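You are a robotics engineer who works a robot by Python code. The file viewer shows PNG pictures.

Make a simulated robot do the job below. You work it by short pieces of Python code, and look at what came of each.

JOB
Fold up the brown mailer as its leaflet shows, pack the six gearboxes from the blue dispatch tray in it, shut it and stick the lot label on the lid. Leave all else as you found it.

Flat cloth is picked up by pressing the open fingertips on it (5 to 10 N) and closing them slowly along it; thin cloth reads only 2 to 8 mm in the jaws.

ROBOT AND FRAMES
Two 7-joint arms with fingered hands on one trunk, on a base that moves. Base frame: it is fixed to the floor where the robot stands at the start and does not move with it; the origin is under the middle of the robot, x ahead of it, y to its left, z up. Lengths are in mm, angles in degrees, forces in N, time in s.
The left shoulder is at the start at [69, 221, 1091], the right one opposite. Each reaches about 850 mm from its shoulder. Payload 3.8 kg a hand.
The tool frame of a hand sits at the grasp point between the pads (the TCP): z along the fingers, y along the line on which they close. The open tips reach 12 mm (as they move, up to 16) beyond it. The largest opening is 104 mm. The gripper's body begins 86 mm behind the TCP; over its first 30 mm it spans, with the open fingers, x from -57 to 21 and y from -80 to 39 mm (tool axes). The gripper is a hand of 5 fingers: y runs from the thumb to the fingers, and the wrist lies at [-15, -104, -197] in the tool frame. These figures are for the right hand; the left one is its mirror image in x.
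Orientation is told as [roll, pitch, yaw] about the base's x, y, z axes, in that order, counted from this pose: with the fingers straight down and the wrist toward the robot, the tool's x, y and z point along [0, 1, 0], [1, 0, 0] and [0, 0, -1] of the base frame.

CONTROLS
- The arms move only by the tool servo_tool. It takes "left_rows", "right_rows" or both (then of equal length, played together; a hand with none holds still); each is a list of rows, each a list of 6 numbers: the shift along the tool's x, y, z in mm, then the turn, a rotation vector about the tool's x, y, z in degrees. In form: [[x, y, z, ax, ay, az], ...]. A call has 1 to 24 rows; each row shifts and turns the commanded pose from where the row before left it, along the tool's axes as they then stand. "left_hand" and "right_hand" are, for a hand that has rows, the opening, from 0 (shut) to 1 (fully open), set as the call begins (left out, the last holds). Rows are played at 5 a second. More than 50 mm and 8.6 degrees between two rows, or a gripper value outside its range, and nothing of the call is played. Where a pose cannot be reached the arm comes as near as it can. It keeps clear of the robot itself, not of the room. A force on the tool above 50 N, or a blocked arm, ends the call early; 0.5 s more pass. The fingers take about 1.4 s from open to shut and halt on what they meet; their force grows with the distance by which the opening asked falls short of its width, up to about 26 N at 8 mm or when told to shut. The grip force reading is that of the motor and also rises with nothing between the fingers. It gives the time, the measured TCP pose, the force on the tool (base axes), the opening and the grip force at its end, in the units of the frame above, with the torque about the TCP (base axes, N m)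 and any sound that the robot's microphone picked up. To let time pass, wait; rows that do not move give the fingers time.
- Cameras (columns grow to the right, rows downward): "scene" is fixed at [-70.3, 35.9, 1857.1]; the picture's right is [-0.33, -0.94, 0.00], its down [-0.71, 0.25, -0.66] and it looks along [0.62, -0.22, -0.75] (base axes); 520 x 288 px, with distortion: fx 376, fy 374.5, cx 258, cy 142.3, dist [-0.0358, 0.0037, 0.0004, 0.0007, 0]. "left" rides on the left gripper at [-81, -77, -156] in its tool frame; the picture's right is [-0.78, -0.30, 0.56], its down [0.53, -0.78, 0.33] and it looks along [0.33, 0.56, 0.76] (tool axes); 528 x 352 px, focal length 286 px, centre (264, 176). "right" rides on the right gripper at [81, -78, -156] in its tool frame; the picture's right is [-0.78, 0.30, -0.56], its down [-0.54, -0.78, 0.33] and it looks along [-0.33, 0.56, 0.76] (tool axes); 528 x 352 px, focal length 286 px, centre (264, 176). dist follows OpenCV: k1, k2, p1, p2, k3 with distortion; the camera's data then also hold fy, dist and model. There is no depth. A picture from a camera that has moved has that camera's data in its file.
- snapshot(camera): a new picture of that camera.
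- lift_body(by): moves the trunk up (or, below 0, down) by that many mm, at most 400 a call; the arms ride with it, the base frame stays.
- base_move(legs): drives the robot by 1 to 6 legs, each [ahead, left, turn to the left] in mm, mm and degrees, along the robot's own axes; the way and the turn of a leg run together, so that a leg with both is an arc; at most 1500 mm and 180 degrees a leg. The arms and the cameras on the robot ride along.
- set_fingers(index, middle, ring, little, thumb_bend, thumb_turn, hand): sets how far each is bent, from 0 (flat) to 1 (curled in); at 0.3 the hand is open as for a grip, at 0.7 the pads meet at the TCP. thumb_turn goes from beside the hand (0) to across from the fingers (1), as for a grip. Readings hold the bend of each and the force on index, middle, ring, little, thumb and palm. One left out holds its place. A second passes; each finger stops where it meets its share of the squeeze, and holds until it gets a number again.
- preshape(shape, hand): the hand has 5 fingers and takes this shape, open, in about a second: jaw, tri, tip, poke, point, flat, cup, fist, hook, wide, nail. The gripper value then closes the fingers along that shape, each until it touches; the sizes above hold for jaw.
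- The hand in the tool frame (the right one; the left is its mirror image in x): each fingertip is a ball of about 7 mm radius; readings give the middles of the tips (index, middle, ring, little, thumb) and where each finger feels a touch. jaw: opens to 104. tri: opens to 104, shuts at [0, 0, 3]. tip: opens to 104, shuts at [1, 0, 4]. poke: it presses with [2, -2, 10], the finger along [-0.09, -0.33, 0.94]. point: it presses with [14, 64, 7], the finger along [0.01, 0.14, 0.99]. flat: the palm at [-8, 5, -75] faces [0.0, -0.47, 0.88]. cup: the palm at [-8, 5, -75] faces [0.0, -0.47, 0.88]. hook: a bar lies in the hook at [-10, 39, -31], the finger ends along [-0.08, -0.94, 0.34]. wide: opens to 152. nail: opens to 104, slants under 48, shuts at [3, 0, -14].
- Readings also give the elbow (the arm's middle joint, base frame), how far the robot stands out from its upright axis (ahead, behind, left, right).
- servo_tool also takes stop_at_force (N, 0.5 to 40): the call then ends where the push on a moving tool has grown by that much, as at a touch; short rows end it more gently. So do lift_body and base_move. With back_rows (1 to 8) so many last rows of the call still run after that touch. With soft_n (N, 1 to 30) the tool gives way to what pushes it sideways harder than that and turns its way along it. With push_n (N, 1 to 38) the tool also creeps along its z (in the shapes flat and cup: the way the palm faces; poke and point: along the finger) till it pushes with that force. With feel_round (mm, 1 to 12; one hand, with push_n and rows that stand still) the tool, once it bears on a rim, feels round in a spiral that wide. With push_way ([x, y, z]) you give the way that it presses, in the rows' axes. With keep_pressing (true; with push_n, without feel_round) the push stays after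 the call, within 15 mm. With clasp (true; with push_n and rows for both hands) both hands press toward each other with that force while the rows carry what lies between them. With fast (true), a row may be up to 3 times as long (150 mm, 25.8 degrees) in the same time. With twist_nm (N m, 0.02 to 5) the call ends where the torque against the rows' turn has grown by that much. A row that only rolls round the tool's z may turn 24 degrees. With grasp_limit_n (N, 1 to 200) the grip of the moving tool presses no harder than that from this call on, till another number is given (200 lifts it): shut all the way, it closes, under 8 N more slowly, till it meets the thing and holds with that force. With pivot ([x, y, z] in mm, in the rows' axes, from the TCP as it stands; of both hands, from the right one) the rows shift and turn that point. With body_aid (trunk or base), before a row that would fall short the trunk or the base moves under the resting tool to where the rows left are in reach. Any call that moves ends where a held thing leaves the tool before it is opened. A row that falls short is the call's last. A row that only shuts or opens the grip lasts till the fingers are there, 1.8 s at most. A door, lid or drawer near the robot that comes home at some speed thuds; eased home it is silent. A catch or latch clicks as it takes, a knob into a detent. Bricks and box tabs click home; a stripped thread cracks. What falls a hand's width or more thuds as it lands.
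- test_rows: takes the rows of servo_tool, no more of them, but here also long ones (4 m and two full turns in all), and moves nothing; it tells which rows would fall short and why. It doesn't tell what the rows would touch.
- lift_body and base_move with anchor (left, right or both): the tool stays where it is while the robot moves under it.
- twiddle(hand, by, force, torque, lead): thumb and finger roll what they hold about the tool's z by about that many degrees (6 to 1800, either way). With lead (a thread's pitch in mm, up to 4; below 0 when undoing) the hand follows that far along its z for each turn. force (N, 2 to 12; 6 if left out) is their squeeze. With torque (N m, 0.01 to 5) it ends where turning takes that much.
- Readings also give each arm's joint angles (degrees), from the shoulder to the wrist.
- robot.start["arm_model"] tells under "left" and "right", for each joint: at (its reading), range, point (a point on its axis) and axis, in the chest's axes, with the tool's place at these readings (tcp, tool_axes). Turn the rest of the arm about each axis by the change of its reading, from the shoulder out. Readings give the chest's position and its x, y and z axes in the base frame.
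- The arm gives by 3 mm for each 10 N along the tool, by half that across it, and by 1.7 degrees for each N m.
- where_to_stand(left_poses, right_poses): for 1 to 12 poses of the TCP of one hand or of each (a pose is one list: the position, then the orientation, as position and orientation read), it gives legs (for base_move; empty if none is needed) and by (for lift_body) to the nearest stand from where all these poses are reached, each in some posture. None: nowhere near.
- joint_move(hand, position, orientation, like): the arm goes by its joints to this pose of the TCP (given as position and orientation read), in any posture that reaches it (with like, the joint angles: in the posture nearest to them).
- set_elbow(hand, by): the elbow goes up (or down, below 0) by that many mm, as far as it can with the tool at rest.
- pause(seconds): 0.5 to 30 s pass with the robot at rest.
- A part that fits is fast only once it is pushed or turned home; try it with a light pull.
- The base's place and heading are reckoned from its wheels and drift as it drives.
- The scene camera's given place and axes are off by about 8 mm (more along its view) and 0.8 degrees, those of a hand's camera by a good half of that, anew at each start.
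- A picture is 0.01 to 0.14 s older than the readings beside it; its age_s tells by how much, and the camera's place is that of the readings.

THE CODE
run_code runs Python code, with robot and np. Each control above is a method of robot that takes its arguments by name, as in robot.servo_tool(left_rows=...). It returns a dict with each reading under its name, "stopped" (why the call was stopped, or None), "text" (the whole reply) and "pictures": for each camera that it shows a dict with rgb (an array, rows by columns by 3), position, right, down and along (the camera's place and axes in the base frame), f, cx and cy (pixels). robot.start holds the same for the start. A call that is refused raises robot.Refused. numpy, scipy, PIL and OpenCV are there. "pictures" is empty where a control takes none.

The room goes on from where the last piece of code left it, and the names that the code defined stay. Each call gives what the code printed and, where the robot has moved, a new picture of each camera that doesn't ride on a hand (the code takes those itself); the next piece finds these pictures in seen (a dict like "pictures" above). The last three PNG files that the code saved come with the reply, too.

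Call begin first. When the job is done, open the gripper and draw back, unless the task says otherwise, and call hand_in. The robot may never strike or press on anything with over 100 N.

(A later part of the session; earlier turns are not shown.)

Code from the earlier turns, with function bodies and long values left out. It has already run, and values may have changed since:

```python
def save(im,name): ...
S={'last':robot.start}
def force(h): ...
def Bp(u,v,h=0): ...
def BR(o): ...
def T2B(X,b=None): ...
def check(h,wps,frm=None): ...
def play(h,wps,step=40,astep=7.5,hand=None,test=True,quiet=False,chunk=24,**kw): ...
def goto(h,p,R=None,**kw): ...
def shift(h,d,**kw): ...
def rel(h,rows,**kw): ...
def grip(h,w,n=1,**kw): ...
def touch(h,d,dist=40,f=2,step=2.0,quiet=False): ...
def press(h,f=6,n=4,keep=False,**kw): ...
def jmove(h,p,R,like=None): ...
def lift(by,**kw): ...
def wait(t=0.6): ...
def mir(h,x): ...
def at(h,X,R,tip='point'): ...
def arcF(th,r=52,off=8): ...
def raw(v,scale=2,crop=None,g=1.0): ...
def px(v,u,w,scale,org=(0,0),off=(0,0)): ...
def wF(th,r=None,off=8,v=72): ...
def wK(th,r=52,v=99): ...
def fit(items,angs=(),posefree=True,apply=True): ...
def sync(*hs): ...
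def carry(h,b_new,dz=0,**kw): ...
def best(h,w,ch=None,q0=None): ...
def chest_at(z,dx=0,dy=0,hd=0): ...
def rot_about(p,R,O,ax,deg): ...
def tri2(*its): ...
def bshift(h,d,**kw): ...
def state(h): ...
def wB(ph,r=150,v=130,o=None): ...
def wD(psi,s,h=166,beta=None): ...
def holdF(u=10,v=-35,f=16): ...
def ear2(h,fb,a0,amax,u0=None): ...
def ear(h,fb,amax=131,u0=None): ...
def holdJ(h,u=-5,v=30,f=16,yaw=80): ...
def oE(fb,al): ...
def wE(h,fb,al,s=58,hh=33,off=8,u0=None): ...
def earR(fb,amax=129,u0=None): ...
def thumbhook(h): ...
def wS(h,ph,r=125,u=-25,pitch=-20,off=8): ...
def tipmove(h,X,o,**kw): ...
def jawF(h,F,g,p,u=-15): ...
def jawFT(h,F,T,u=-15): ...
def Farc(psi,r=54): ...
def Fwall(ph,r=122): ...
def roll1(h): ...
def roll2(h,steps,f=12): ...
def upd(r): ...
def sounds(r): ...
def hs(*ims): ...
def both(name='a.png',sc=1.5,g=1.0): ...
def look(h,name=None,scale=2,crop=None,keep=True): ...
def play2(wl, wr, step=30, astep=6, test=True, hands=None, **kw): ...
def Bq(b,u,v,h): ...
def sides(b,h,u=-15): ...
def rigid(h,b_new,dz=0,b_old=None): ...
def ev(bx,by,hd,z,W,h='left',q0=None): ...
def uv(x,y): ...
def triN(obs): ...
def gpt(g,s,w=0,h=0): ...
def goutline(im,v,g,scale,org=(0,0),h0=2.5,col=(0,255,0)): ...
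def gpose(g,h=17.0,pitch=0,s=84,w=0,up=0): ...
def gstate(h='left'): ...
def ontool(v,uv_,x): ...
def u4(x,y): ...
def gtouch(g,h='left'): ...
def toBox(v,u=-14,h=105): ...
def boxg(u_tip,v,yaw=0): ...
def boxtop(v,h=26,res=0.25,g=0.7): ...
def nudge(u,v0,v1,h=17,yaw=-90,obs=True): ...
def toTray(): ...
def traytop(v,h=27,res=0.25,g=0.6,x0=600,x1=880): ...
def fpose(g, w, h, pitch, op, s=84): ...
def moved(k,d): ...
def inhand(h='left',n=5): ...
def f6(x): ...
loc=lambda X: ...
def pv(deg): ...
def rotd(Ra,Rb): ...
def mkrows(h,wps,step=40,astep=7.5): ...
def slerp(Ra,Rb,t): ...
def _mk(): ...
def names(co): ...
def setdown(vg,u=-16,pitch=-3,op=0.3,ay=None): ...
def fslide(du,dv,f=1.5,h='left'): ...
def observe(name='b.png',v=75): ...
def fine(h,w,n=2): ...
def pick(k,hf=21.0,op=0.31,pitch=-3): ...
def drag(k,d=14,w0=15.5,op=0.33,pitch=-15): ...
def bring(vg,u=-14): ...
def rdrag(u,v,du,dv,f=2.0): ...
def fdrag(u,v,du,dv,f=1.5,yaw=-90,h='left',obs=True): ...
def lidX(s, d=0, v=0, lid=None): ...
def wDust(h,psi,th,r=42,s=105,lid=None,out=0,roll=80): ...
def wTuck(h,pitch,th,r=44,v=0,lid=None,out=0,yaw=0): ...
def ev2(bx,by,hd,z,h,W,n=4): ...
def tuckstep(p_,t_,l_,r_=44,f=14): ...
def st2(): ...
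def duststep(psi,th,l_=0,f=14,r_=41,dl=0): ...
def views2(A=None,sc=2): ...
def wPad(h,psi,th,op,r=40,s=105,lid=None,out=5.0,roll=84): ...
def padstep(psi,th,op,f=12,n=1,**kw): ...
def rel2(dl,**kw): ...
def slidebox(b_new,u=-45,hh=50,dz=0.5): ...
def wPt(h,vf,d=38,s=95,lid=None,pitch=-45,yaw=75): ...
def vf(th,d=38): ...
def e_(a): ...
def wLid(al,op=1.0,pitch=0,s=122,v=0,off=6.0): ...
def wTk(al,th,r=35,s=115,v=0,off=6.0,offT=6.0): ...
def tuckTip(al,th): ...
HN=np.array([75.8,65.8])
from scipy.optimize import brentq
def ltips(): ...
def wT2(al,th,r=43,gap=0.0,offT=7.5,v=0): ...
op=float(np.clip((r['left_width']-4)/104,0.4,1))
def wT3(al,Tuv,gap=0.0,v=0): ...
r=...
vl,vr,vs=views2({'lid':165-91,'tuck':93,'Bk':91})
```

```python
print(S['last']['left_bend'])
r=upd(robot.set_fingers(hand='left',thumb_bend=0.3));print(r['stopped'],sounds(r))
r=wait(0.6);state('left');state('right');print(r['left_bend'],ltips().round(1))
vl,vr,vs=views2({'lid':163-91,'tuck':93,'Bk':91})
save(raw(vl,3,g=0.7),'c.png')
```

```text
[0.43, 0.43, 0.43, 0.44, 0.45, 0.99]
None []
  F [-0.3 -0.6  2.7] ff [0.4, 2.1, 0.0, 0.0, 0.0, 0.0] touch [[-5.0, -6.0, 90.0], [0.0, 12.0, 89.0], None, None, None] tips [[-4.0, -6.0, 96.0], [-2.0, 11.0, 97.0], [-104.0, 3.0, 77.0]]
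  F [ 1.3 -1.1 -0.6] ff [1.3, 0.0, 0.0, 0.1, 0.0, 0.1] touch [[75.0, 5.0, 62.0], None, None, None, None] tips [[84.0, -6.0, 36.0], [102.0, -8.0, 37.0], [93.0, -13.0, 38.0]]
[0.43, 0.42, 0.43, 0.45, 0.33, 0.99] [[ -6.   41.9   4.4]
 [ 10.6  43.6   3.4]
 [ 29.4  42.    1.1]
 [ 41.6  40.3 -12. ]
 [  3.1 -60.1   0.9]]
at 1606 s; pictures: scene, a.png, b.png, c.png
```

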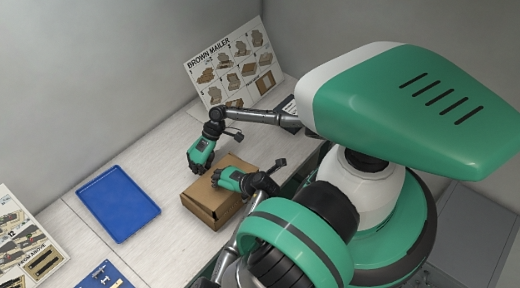

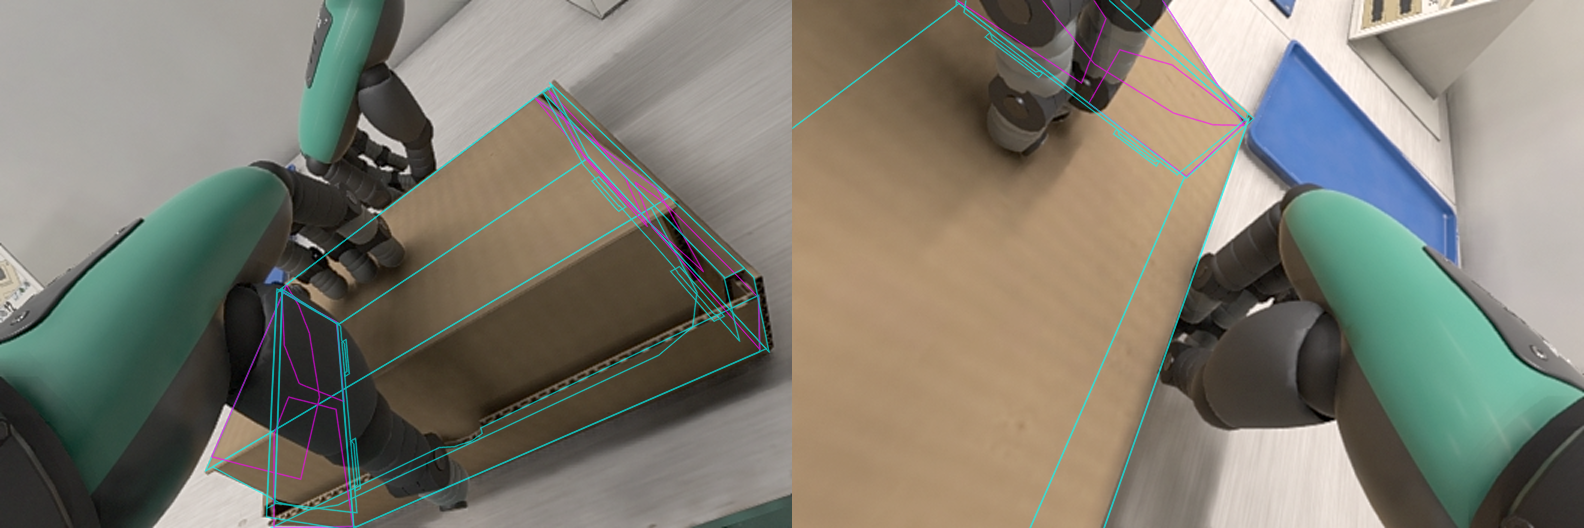

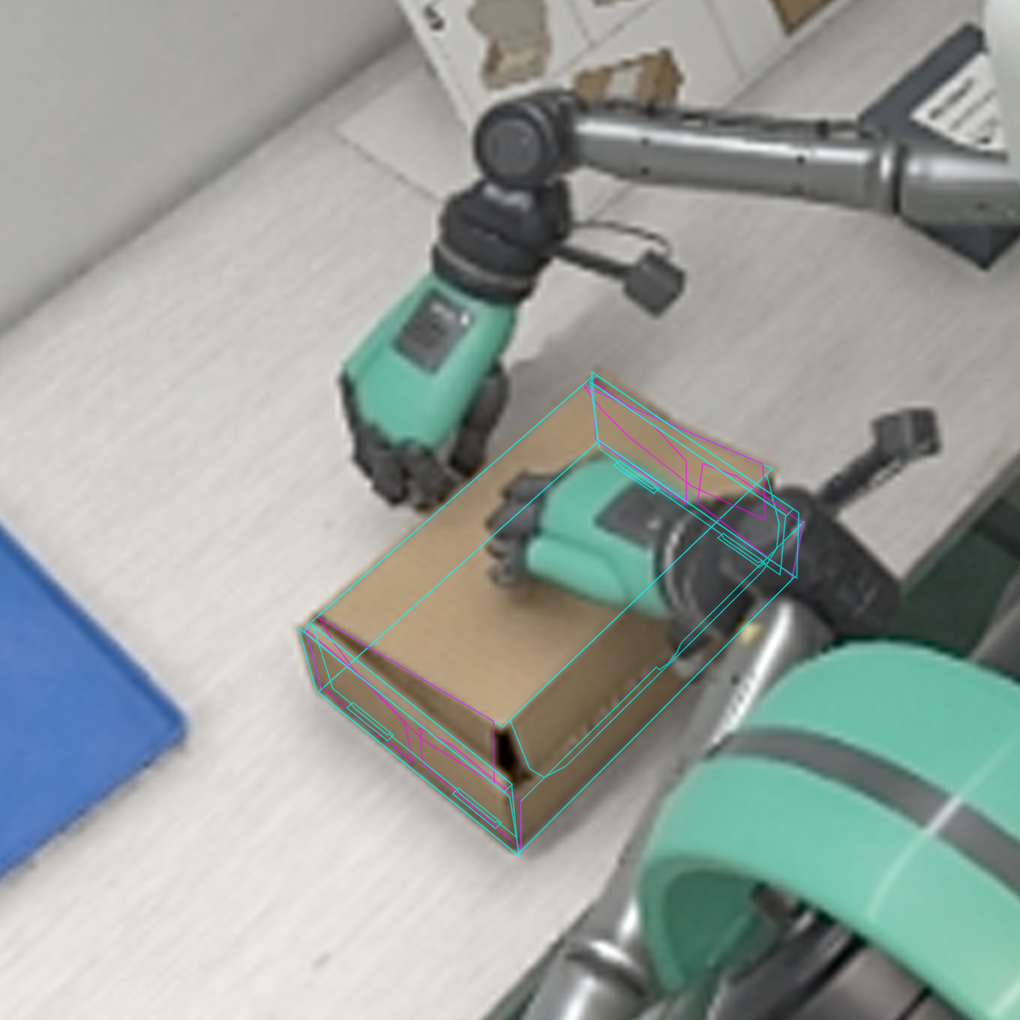

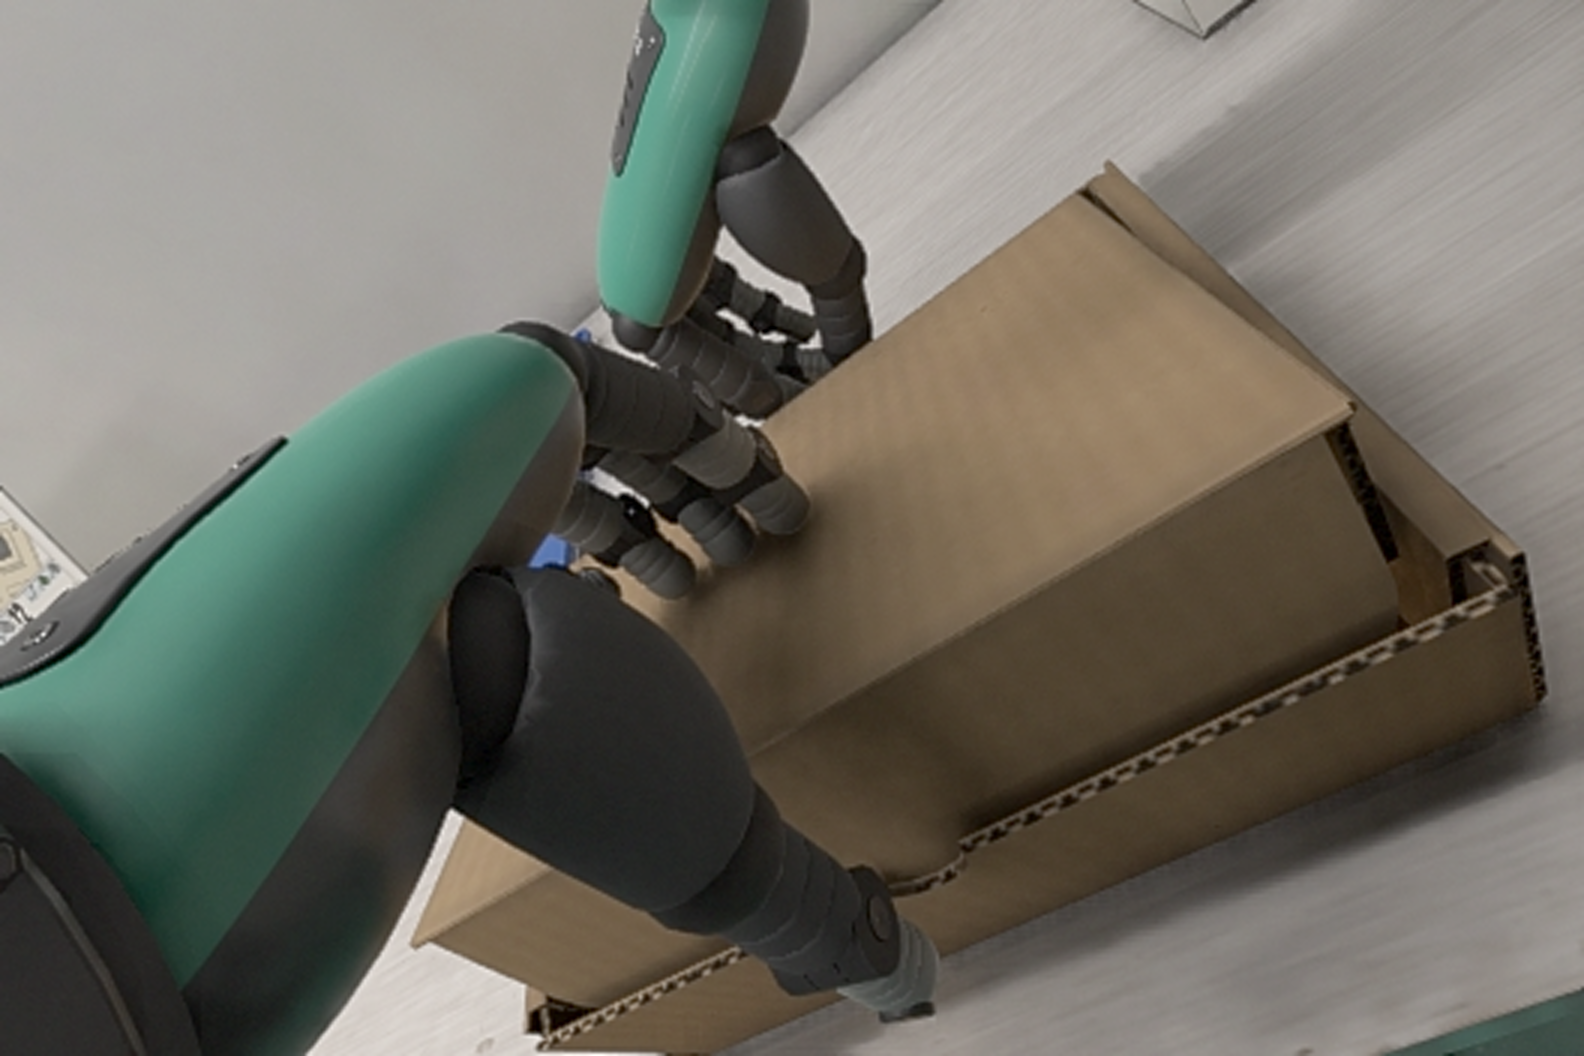

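```python
sync('left')
def wL2(al,s=83,pitch=-10,off=7.0,v=-6):
    F=HN+s*e_(al)+off*e_(al-90)
    return at('left',Bp(F[0],v,F[1]),BR([0,pitch,0]),IXL)
IXL=ltips()[0].copy()
for al,pt in [(167,-11),(170,-10),(173,-9),(176,-8)]:
    r=play('left',[wL2(al,pitch=pt)],step=1.5,astep=2,quiet=True,test=False)
    print(al);state('left');state('right')
    if force('left')[2]>8:break
vl,vr,vs=views2({'lid':al-1-91,'tuck':93,'Bk':91})
save(raw(vl,3,g=0.7),'c.png')
```

```text
167
  F [-1.2  0.3  2.6] ff [0.3, 2.6, 0.1, 0.1, 0.1, 0.0] touch [[-5.0, -5.0, 87.0], [-1.0, 11.0, 85.0], None, None, None] tips [[-2.0, -5.0, 92.0], [-1.0, 11.0, 94.0], [-103.0, 3.0, 76.0]]
  F [ 0.7 -0.4  0.1] ff [1.5, 0.0, 0.0, 0.0, 0.0, 0.0] touch [[75.0, 3.0, 62.0], None, None, None, None] tips [[84.0, -6.0, 36.0], [102.0, -7.0, 37.0], [93.0, -13.0, 38.0]]
170
  F [0.1 0.  2.6] ff [0.4, 3.2, 0.0, 0.0, 0.0, 0.0] touch [None, [1.0, 11.0, 80.0], None, None, None] tips [[-3.0, -6.0, 88.0], [-2.0, 11.0, 90.0], [-104.0, 3.0, 73.0]]
  F [ 1.   0.3 -0.3] ff [1.5, 0.0, 0.1, 0.0, 0.1, 0.0] touch [[76.0, 4.0, 62.0], None, None, None, None] tips [[84.0, -6.0, 36.0], [102.0, -7.0, 37.0], [93.0, -13.0, 38.0]]
173
  F [ 0.8 -0.5  2.5] ff [0.1, 2.9, 0.0, 0.0, 0.0, 0.0] touch [None, [-2.0, 10.0, 75.0], None, None, None] tips [[-5.0, -5.0, 82.0], [-2.0, 12.0, 84.0], [-106.0, 4.0, 70.0]]
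  F [ 1.4 -1.   0.7] ff [1.4, 0.0, 0.0, 0.0, 0.0, 0.1] touch [[75.0, 5.0, 61.0], None, None, None, None] tips [[84.0, -6.0, 36.0], [102.0, -7.0, 37.0], [93.0, -13.0, 38.0]]
176
  F [0.9 0.9 2.7] ff [0.1, 3.0, 0.0, 0.1, 0.1, 0.1] touch [None, [-2.0, 11.0, 71.0], None, None, None] tips [[-5.0, -5.0, 78.0], [-3.0, 12.0, 80.0], [-107.0, 4.0, 67.0]]
  F [1.  0.3 0.1] ff [1.2, 0.0, 0.0, 0.1, 0.1, 0.0] touch [[76.0, 4.0, 62.0], None, None, None, None] tips [[85.0, -6.0, 36.0], [102.0, -7.0, 37.0], [93.0, -13.0, 38.0]]
at 1611 s; pictures: scene, a.png, b.png, c.png
```

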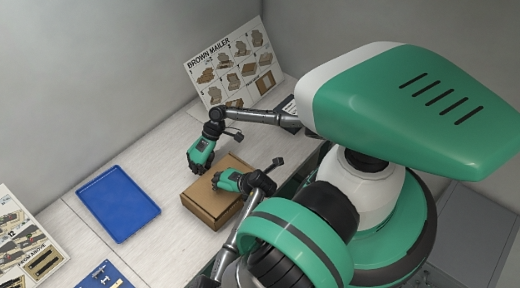

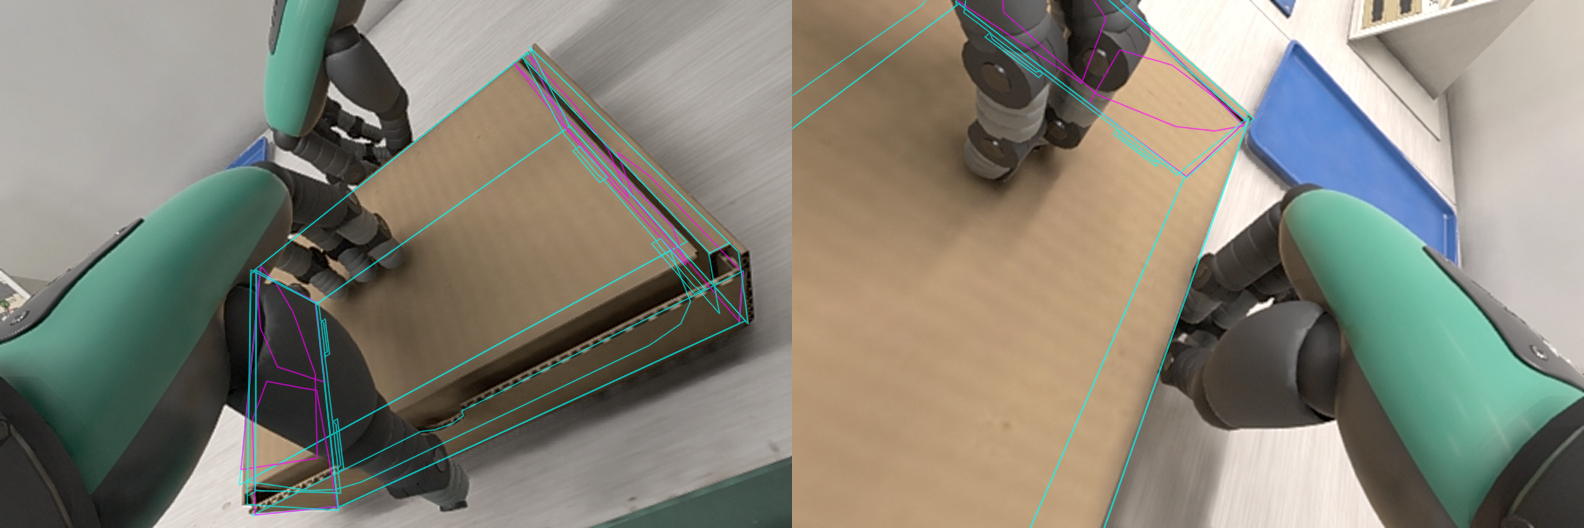

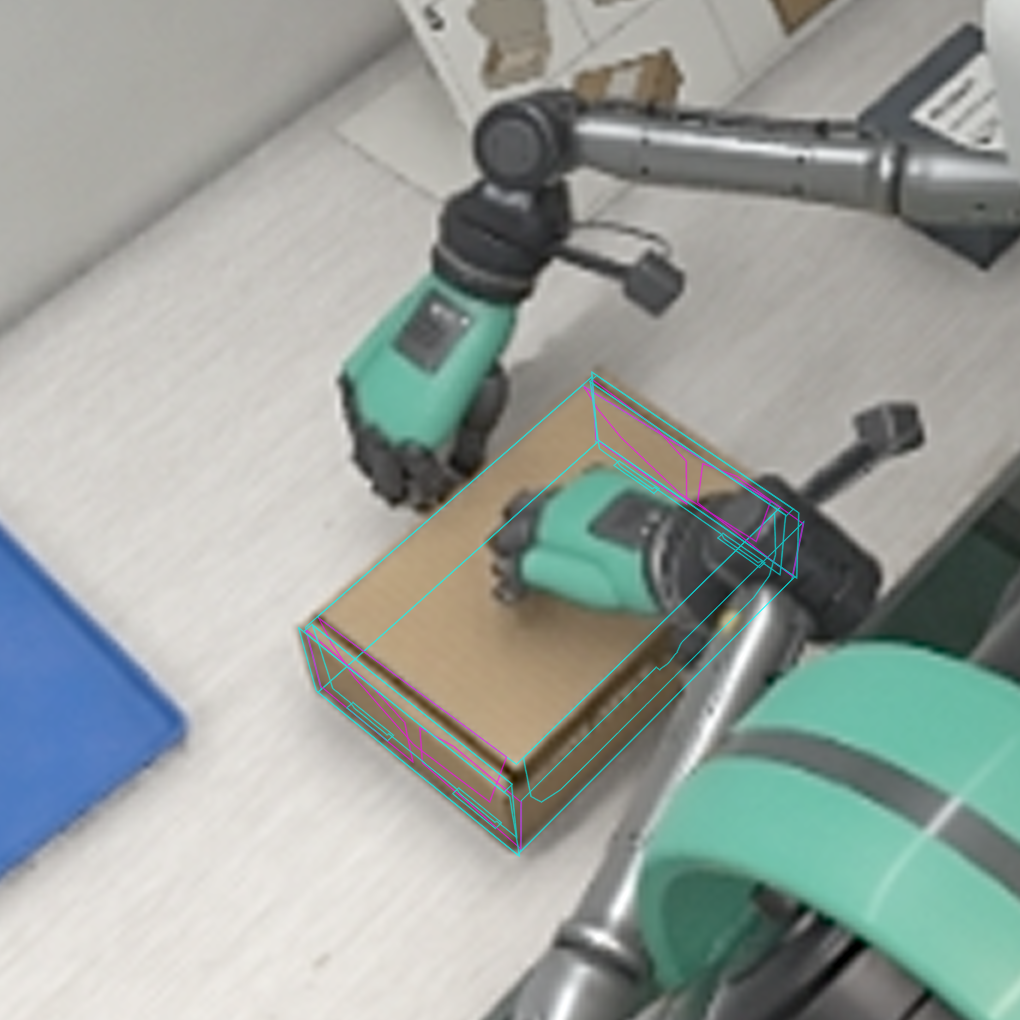

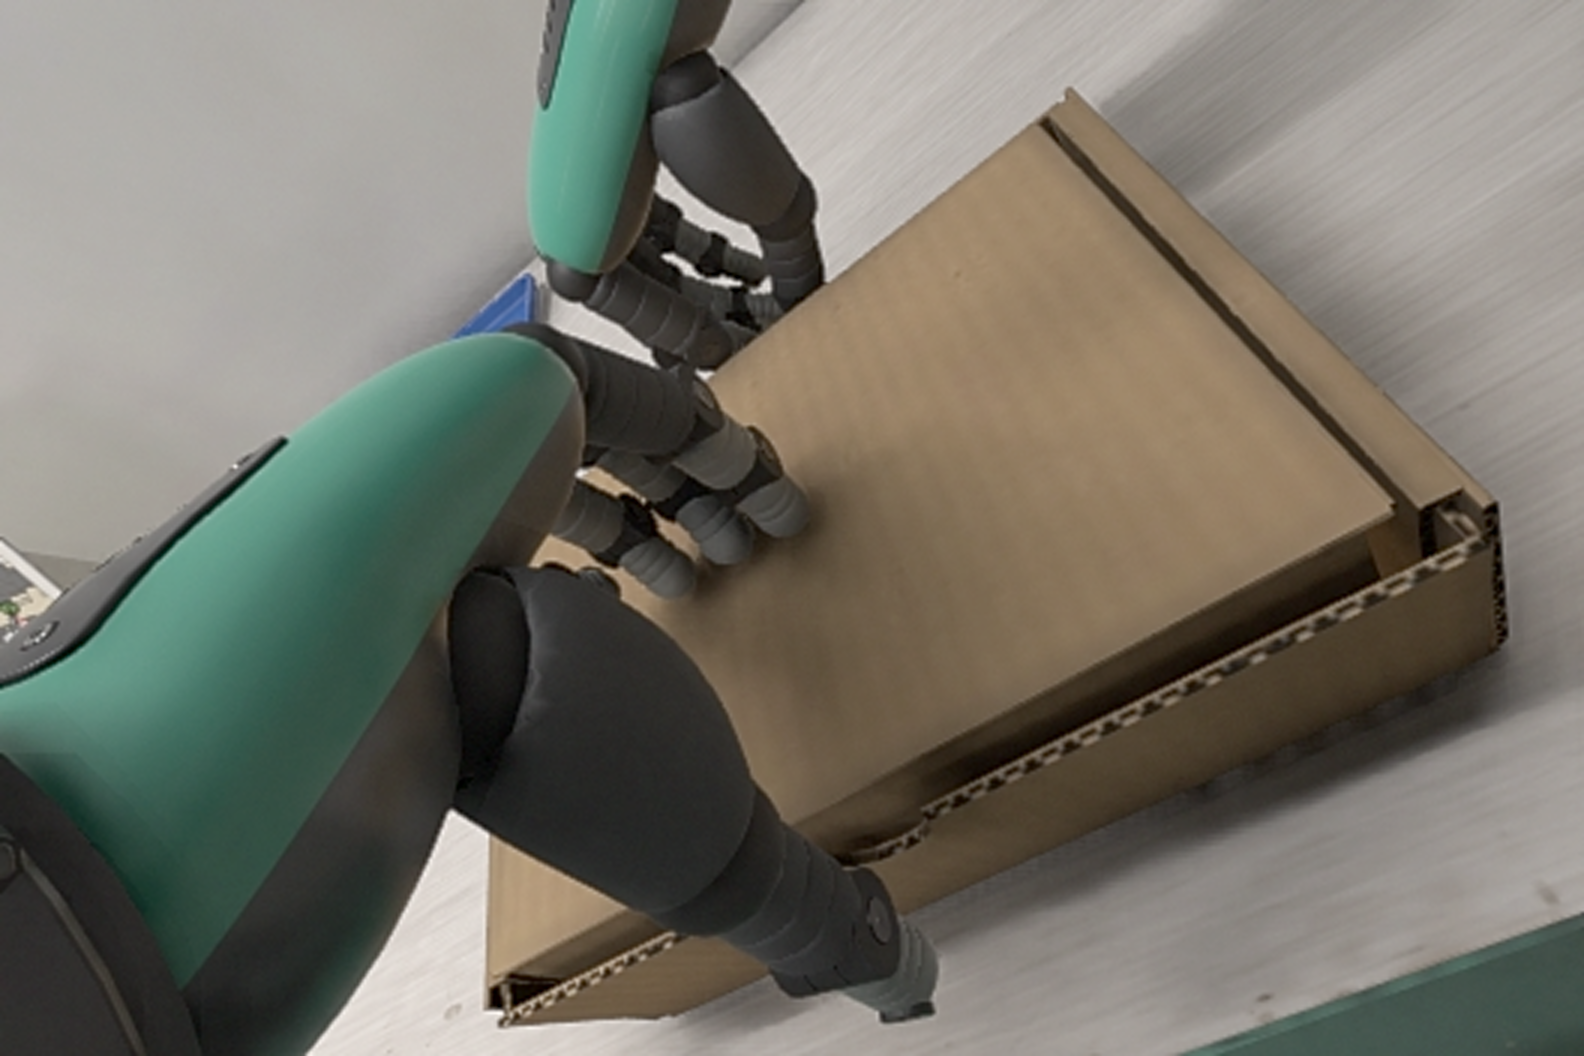

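```python
for al in (178,179.5,181,182.5,184):
    r=play('left',[wL2(al,pitch=-8)],step=1.0,astep=2,quiet=True,test=False)
    print(al,sounds(r));state('left')
    if max(r['left_finger forces'][:4])>7:break
state('right')
vl,vr,vs=views2({'lid':180-91,'tuck':90,'Bk':91})
save(raw(vl,3,g=0.7),'c.png')
```

```text
178 []
  F [0.5 0.8 4.1] ff [0.1, 3.2, 0.0, 0.0, 0.1, 0.0] touch [None, [-2.0, 11.0, 70.0], None, None, None] tips [[-5.0, -5.0, 76.0], [-3.0, 12.0, 78.0], [-107.0, 3.0, 66.0]]
179.5 []
  F [1.2 0.3 2.7] ff [0.1, 2.8, 0.0, 0.1, 0.0, 0.0] touch [None, [-3.0, 9.0, 65.0], None, None, None] tips [[-6.0, -6.0, 73.0], [-3.0, 11.0, 74.0], [-107.0, 2.0, 62.0]]
181 []
  F [-0.1  0.3  3. ] ff [0.0, 3.2, 0.0, 0.0, 0.0, 0.1] touch [None, [-4.0, 11.0, 65.0], None, None, None] tips [[-7.0, -5.0, 72.0], [-4.0, 12.0, 74.0], [-109.0, 3.0, 61.0]]
182.5 []
  F [0.4 1.  6.8] ff [1.2, 5.6, 0.0, 0.0, 0.1, 0.0] touch [[-3.0, -9.0, 66.0], [-4.0, 10.0, 65.0], None, None, None] tips [[-7.0, -5.0, 72.0], [-5.0, 12.0, 74.0], [-108.0, 3.0, 61.0]]
184 []
  F [-0.3  0.2 10.8] ff [3.2, 6.7, 0.0, 0.0, 0.0, 0.1] touch [[-3.0, -10.0, 66.0], [-3.0, 10.0, 65.0], None, None, None] tips [[-7.0, -6.0, 72.0], [-5.0, 11.0, 74.0], [-108.0, 2.0, 60.0]]
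  F [0.9 0.  0.2] ff [1.9, 0.1, 0.0, 0.0, 0.0, 0.0] touch [[76.0, 5.0, 62.0], None, None, None, None] tips [[84.0, -6.0, 36.0], [102.0, -7.0, 37.0], [93.0, -13.0, 38.0]]
at 1615 s; pictures: scene, a.png, b.png, c.png
```

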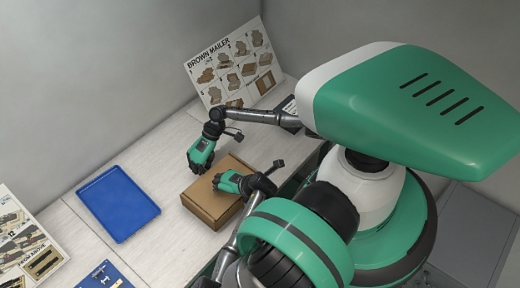

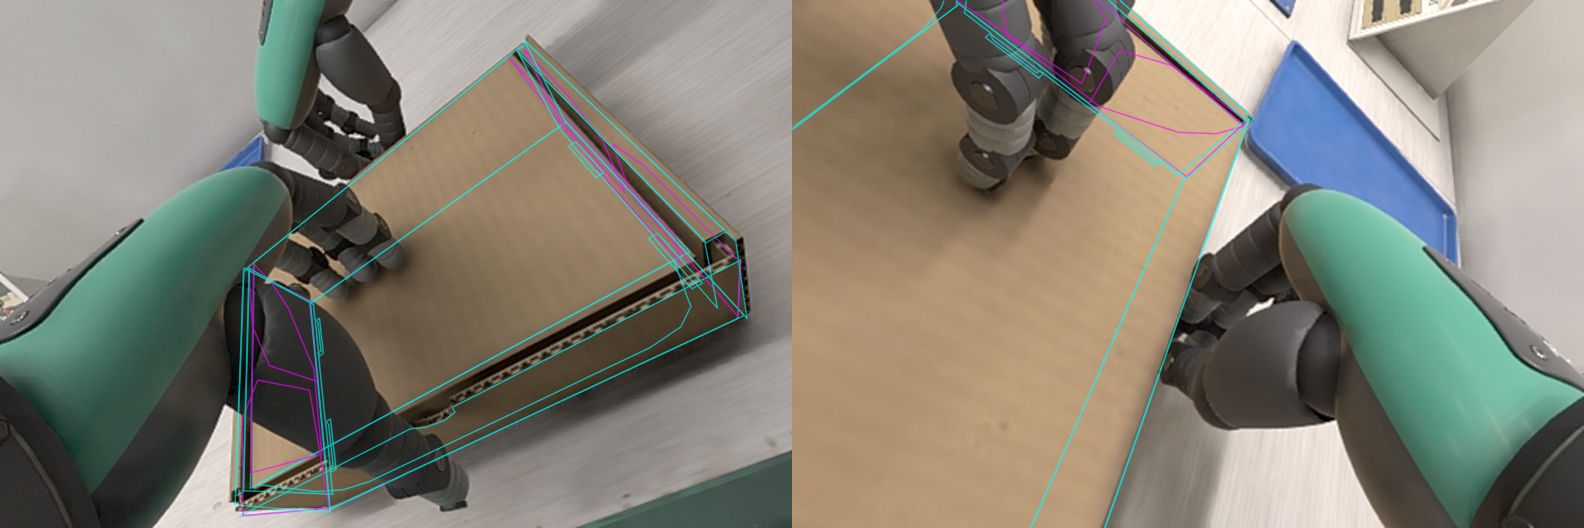

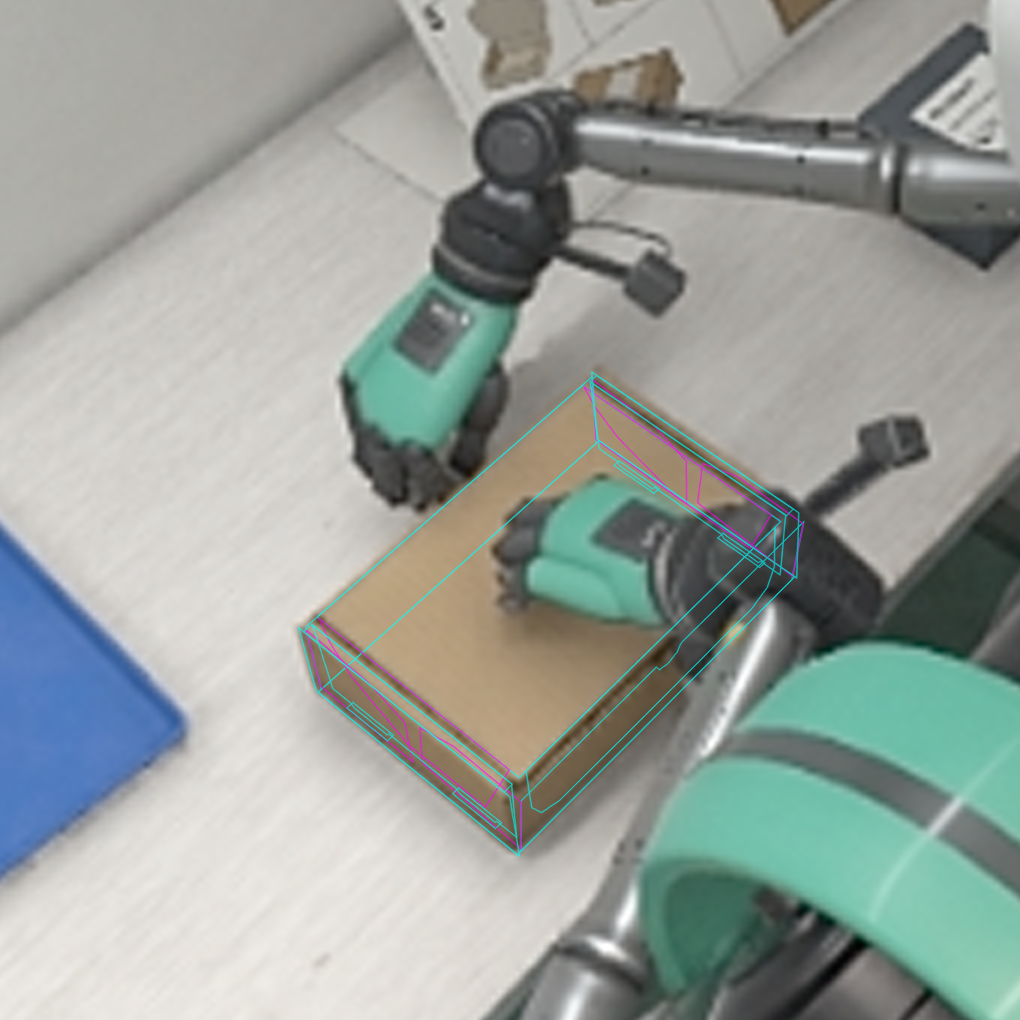

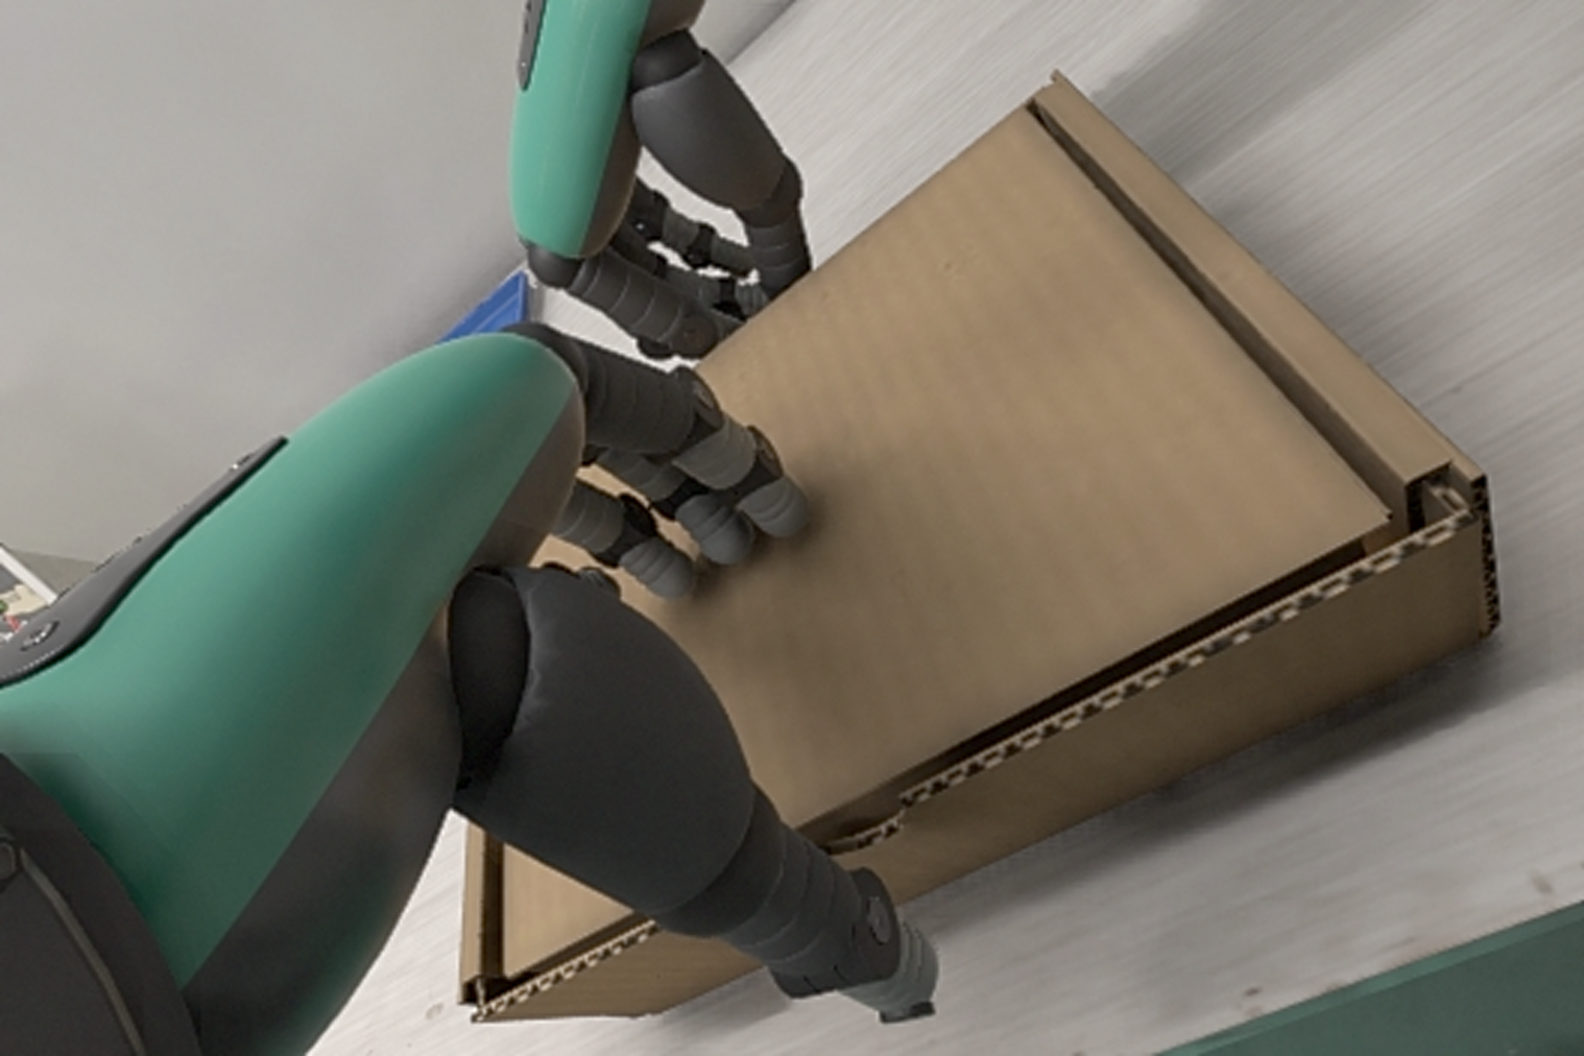

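```python
for al in (182,180.5,179,177.5,176):
    r=play('left',[wL2(al,pitch=-8)],step=1.0,astep=2,quiet=True,test=False)
    r=wait(0.5)
    print(al,sounds(r));state('left')
vl=look('left');save(raw(vl,3,g=0.7),'c.png')
```

```text
182 []
  F [-0.  -0.8  5.4] ff [0.4, 4.6, 0.0, 0.0, 0.0, 0.0] touch [[-3.0, -10.0, 66.0], [-4.0, 10.0, 65.0], None, None, None] tips [[-7.0, -6.0, 72.0], [-5.0, 10.0, 73.0], [-108.0, 3.0, 61.0]]
180.5 []
  F [ 0.1 -1.   1.7] ff [0.0, 1.7, 0.1, 0.1, 0.1, 0.0] touch [None, [-4.0, 10.0, 65.0], None, None, None] tips [[-7.0, -6.0, 72.0], [-5.0, 10.0, 72.0], [-108.0, 3.0, 61.0]]
179 []
  F [-0.2  0.5  0.5] ff [0.0, 0.0, 0.0, 0.1, 0.0, 0.1] touch [] tips [[-5.0, -5.0, 73.0], [-4.0, 12.0, 75.0], [-105.0, 4.0, 63.0]]
177.5 []
  F [ 0.1  0.  -0.1] ff [0.0, 0.1, 0.0, 0.0, 0.0, 0.1] touch [] tips [[-6.0, -4.0, 75.0], [-4.0, 13.0, 77.0], [-106.0, 5.0, 65.0]]
176 []
  F [ 0.1 -0.3  0.9] ff [0.1, 0.0, 0.1, 0.1, 0.0, 0.1] touch [] tips [[-6.0, -6.0, 78.0], [-5.0, 11.0, 79.0], [-106.0, 3.0, 67.0]]
at 1622 s; pictures: scene, c.png
```

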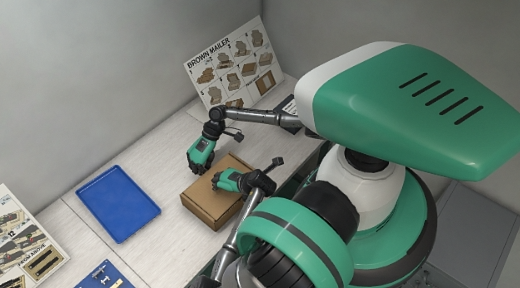

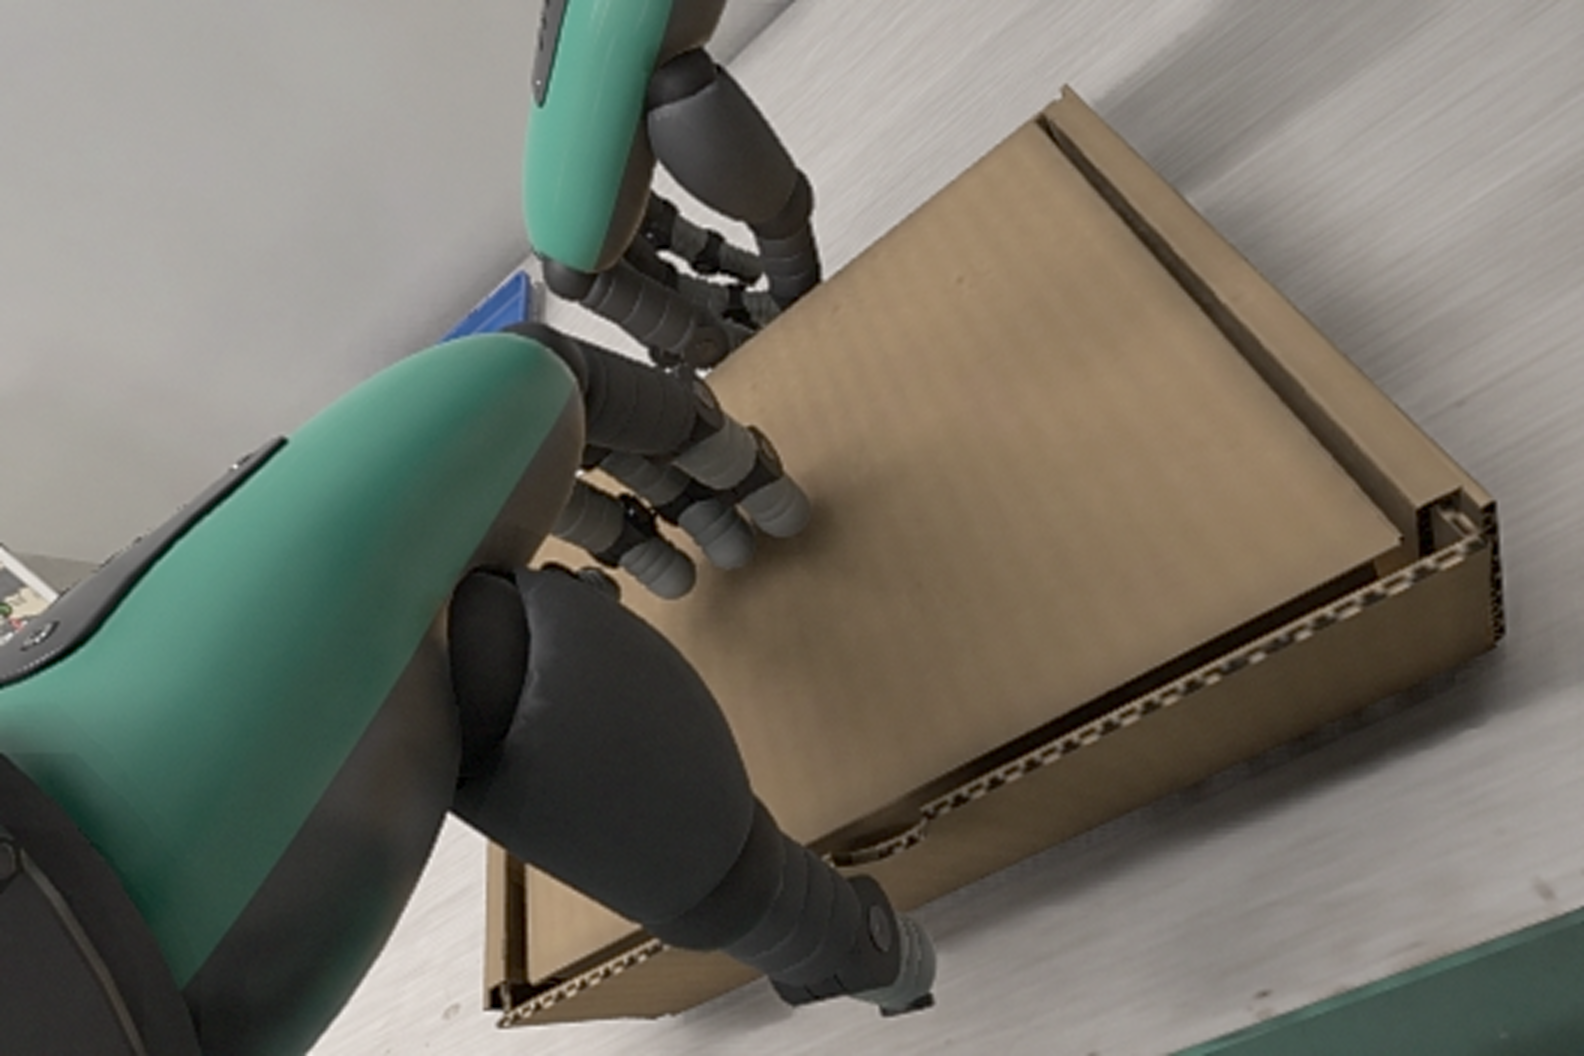

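```python
THL=ltips()[4].copy()
w0=at('left',Bp(-108,-10,75),BR([0,-18,0]),THL)
w1=at('left',Bp(-103,-20,50),BR([0,-24,0]),THL)
print(T2B(w1[0]+w1[1]@IXL).round(0))
r=play('left',[w0,w1],step=6,astep=3,stop_at_force=3)
state('left')
for i in range(8):
    r=play('left',[at('left',Bp(-101+2*i,-20,50),BR([0,-24,0]),THL)],step=1,quiet=True,test=False)
    print(i,sounds(r));state('left');print('     R',r['right_finger forces'])
    if r['left_finger forces'][4]>7:break
vl=look('left');save(raw(vl,3,g=0.7),'c.png')
```

```text
[-10. -29.  88.]
t=1624.4 stop=None
 left: p=[ 436.7 -410.5  854.9] o=[ -0.1 -23.7   0.2] F=[-0.6  0.3  0. ] w=85.7 g=0.1 ff=[0.1, 0.0, 0.1, 0.0, 0.0, 0.0] q=[ 25  20 -81 106 -35 -81  85]
  F [-0.6  0.3  0. ] ff [0.1, 0.0, 0.1, 0.0, 0.0, 0.0] touch [] tips [[-10.0, -28.0, 87.0], [-9.0, -11.0, 89.0], [-103.0, -20.0, 50.0]]
0 []
  F [ 0.2 -0.1  0.1] ff [0.1, 0.0, 0.1, 0.0, 0.0, 0.0] touch [] tips [[-7.0, -29.0, 87.0], [-7.0, -12.0, 89.0], [-101.0, -20.0, 50.0]]
     R [1.0, 0.1, 0.0, 0.0, 0.0, 0.1]
1 []
  F [ 1.1  0.3 -0.4] ff [0.1, 0.0, 0.0, 0.0, 0.1, 0.0] touch [] tips [[-3.0, -29.0, 86.0], [-3.0, -12.0, 88.0], [-97.0, -20.0, 49.0]]
     R [1.1, 0.1, 0.0, 0.1, 0.0, 0.0]
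2 []
  F [-0.5  0.1  1. ] ff [0.1, 0.0, 0.0, 0.0, 0.1, 0.1] touch [] tips [[-4.0, -29.0, 87.0], [-3.0, -12.0, 89.0], [-98.0, -20.0, 50.0]]
     R [1.1, 0.0, 0.0, 0.0, 0.1, 0.0]
3 []
  F [ 0.  -0.1  0.2] ff [0.1, 0.0, 0.0, 0.1, 0.0, 0.1] touch [] tips [[-1.0, -30.0, 87.0], [-0.0, -12.0, 89.0], [-94.0, -21.0, 50.0]]
     R [1.1, 0.0, 0.1, 0.1, 0.0, 0.1]
4 []
  F [0.3 0.1 0. ] ff [0.1, 0.1, 0.0, 0.1, 0.1, 0.0] touch [] tips [[1.0, -29.0, 87.0], [1.0, -12.0, 89.0], [-93.0, -20.0, 50.0]]
     R [1.1, 0.1, 0.0, 0.0, 0.0, 0.1]
5 []
  F [-1.4 -0.5 -0.8] ff [0.0, 0.0, 0.0, 0.1, 2.1, 0.1] touch [None, None, None, None, [-83.0, -20.0, 50.0]] tips [[3.0, -29.0, 87.0], [4.0, -12.0, 89.0], [-90.0, -20.0, 50.0]]
     R [1.3, 0.1, 0.1, 0.0, 0.0, 0.1]
6 []
  F [-2.4 -1.7 -0.1] ff [0.0, 0.1, 0.1, 0.0, 2.4, 0.1] touch [None, None, None, None, [-82.0, -20.0, 49.0]] tips [[4.0, -29.0, 86.0], [5.0, -12.0, 88.0], [-88.0, -20.0, 49.0]]
     R [2.1, 0.1, 0.1, 0.0, 0.0, 0.0]
7 []
  F [-2.6 -0.8  0.9] ff [0.0, 0.0, 0.0, 0.1, 3.1, 0.1] touch [None, None, None, None, [-81.0, -20.0, 50.0]] tips [[6.0, -30.0, 87.0], [6.0, -13.0, 89.0], [-85.0, -19.0, 50.0]]
     R [2.8, 0.1, 0.0, 0.1, 0.0, 0.0]
at 1630 s; pictures: scene, c.png
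```

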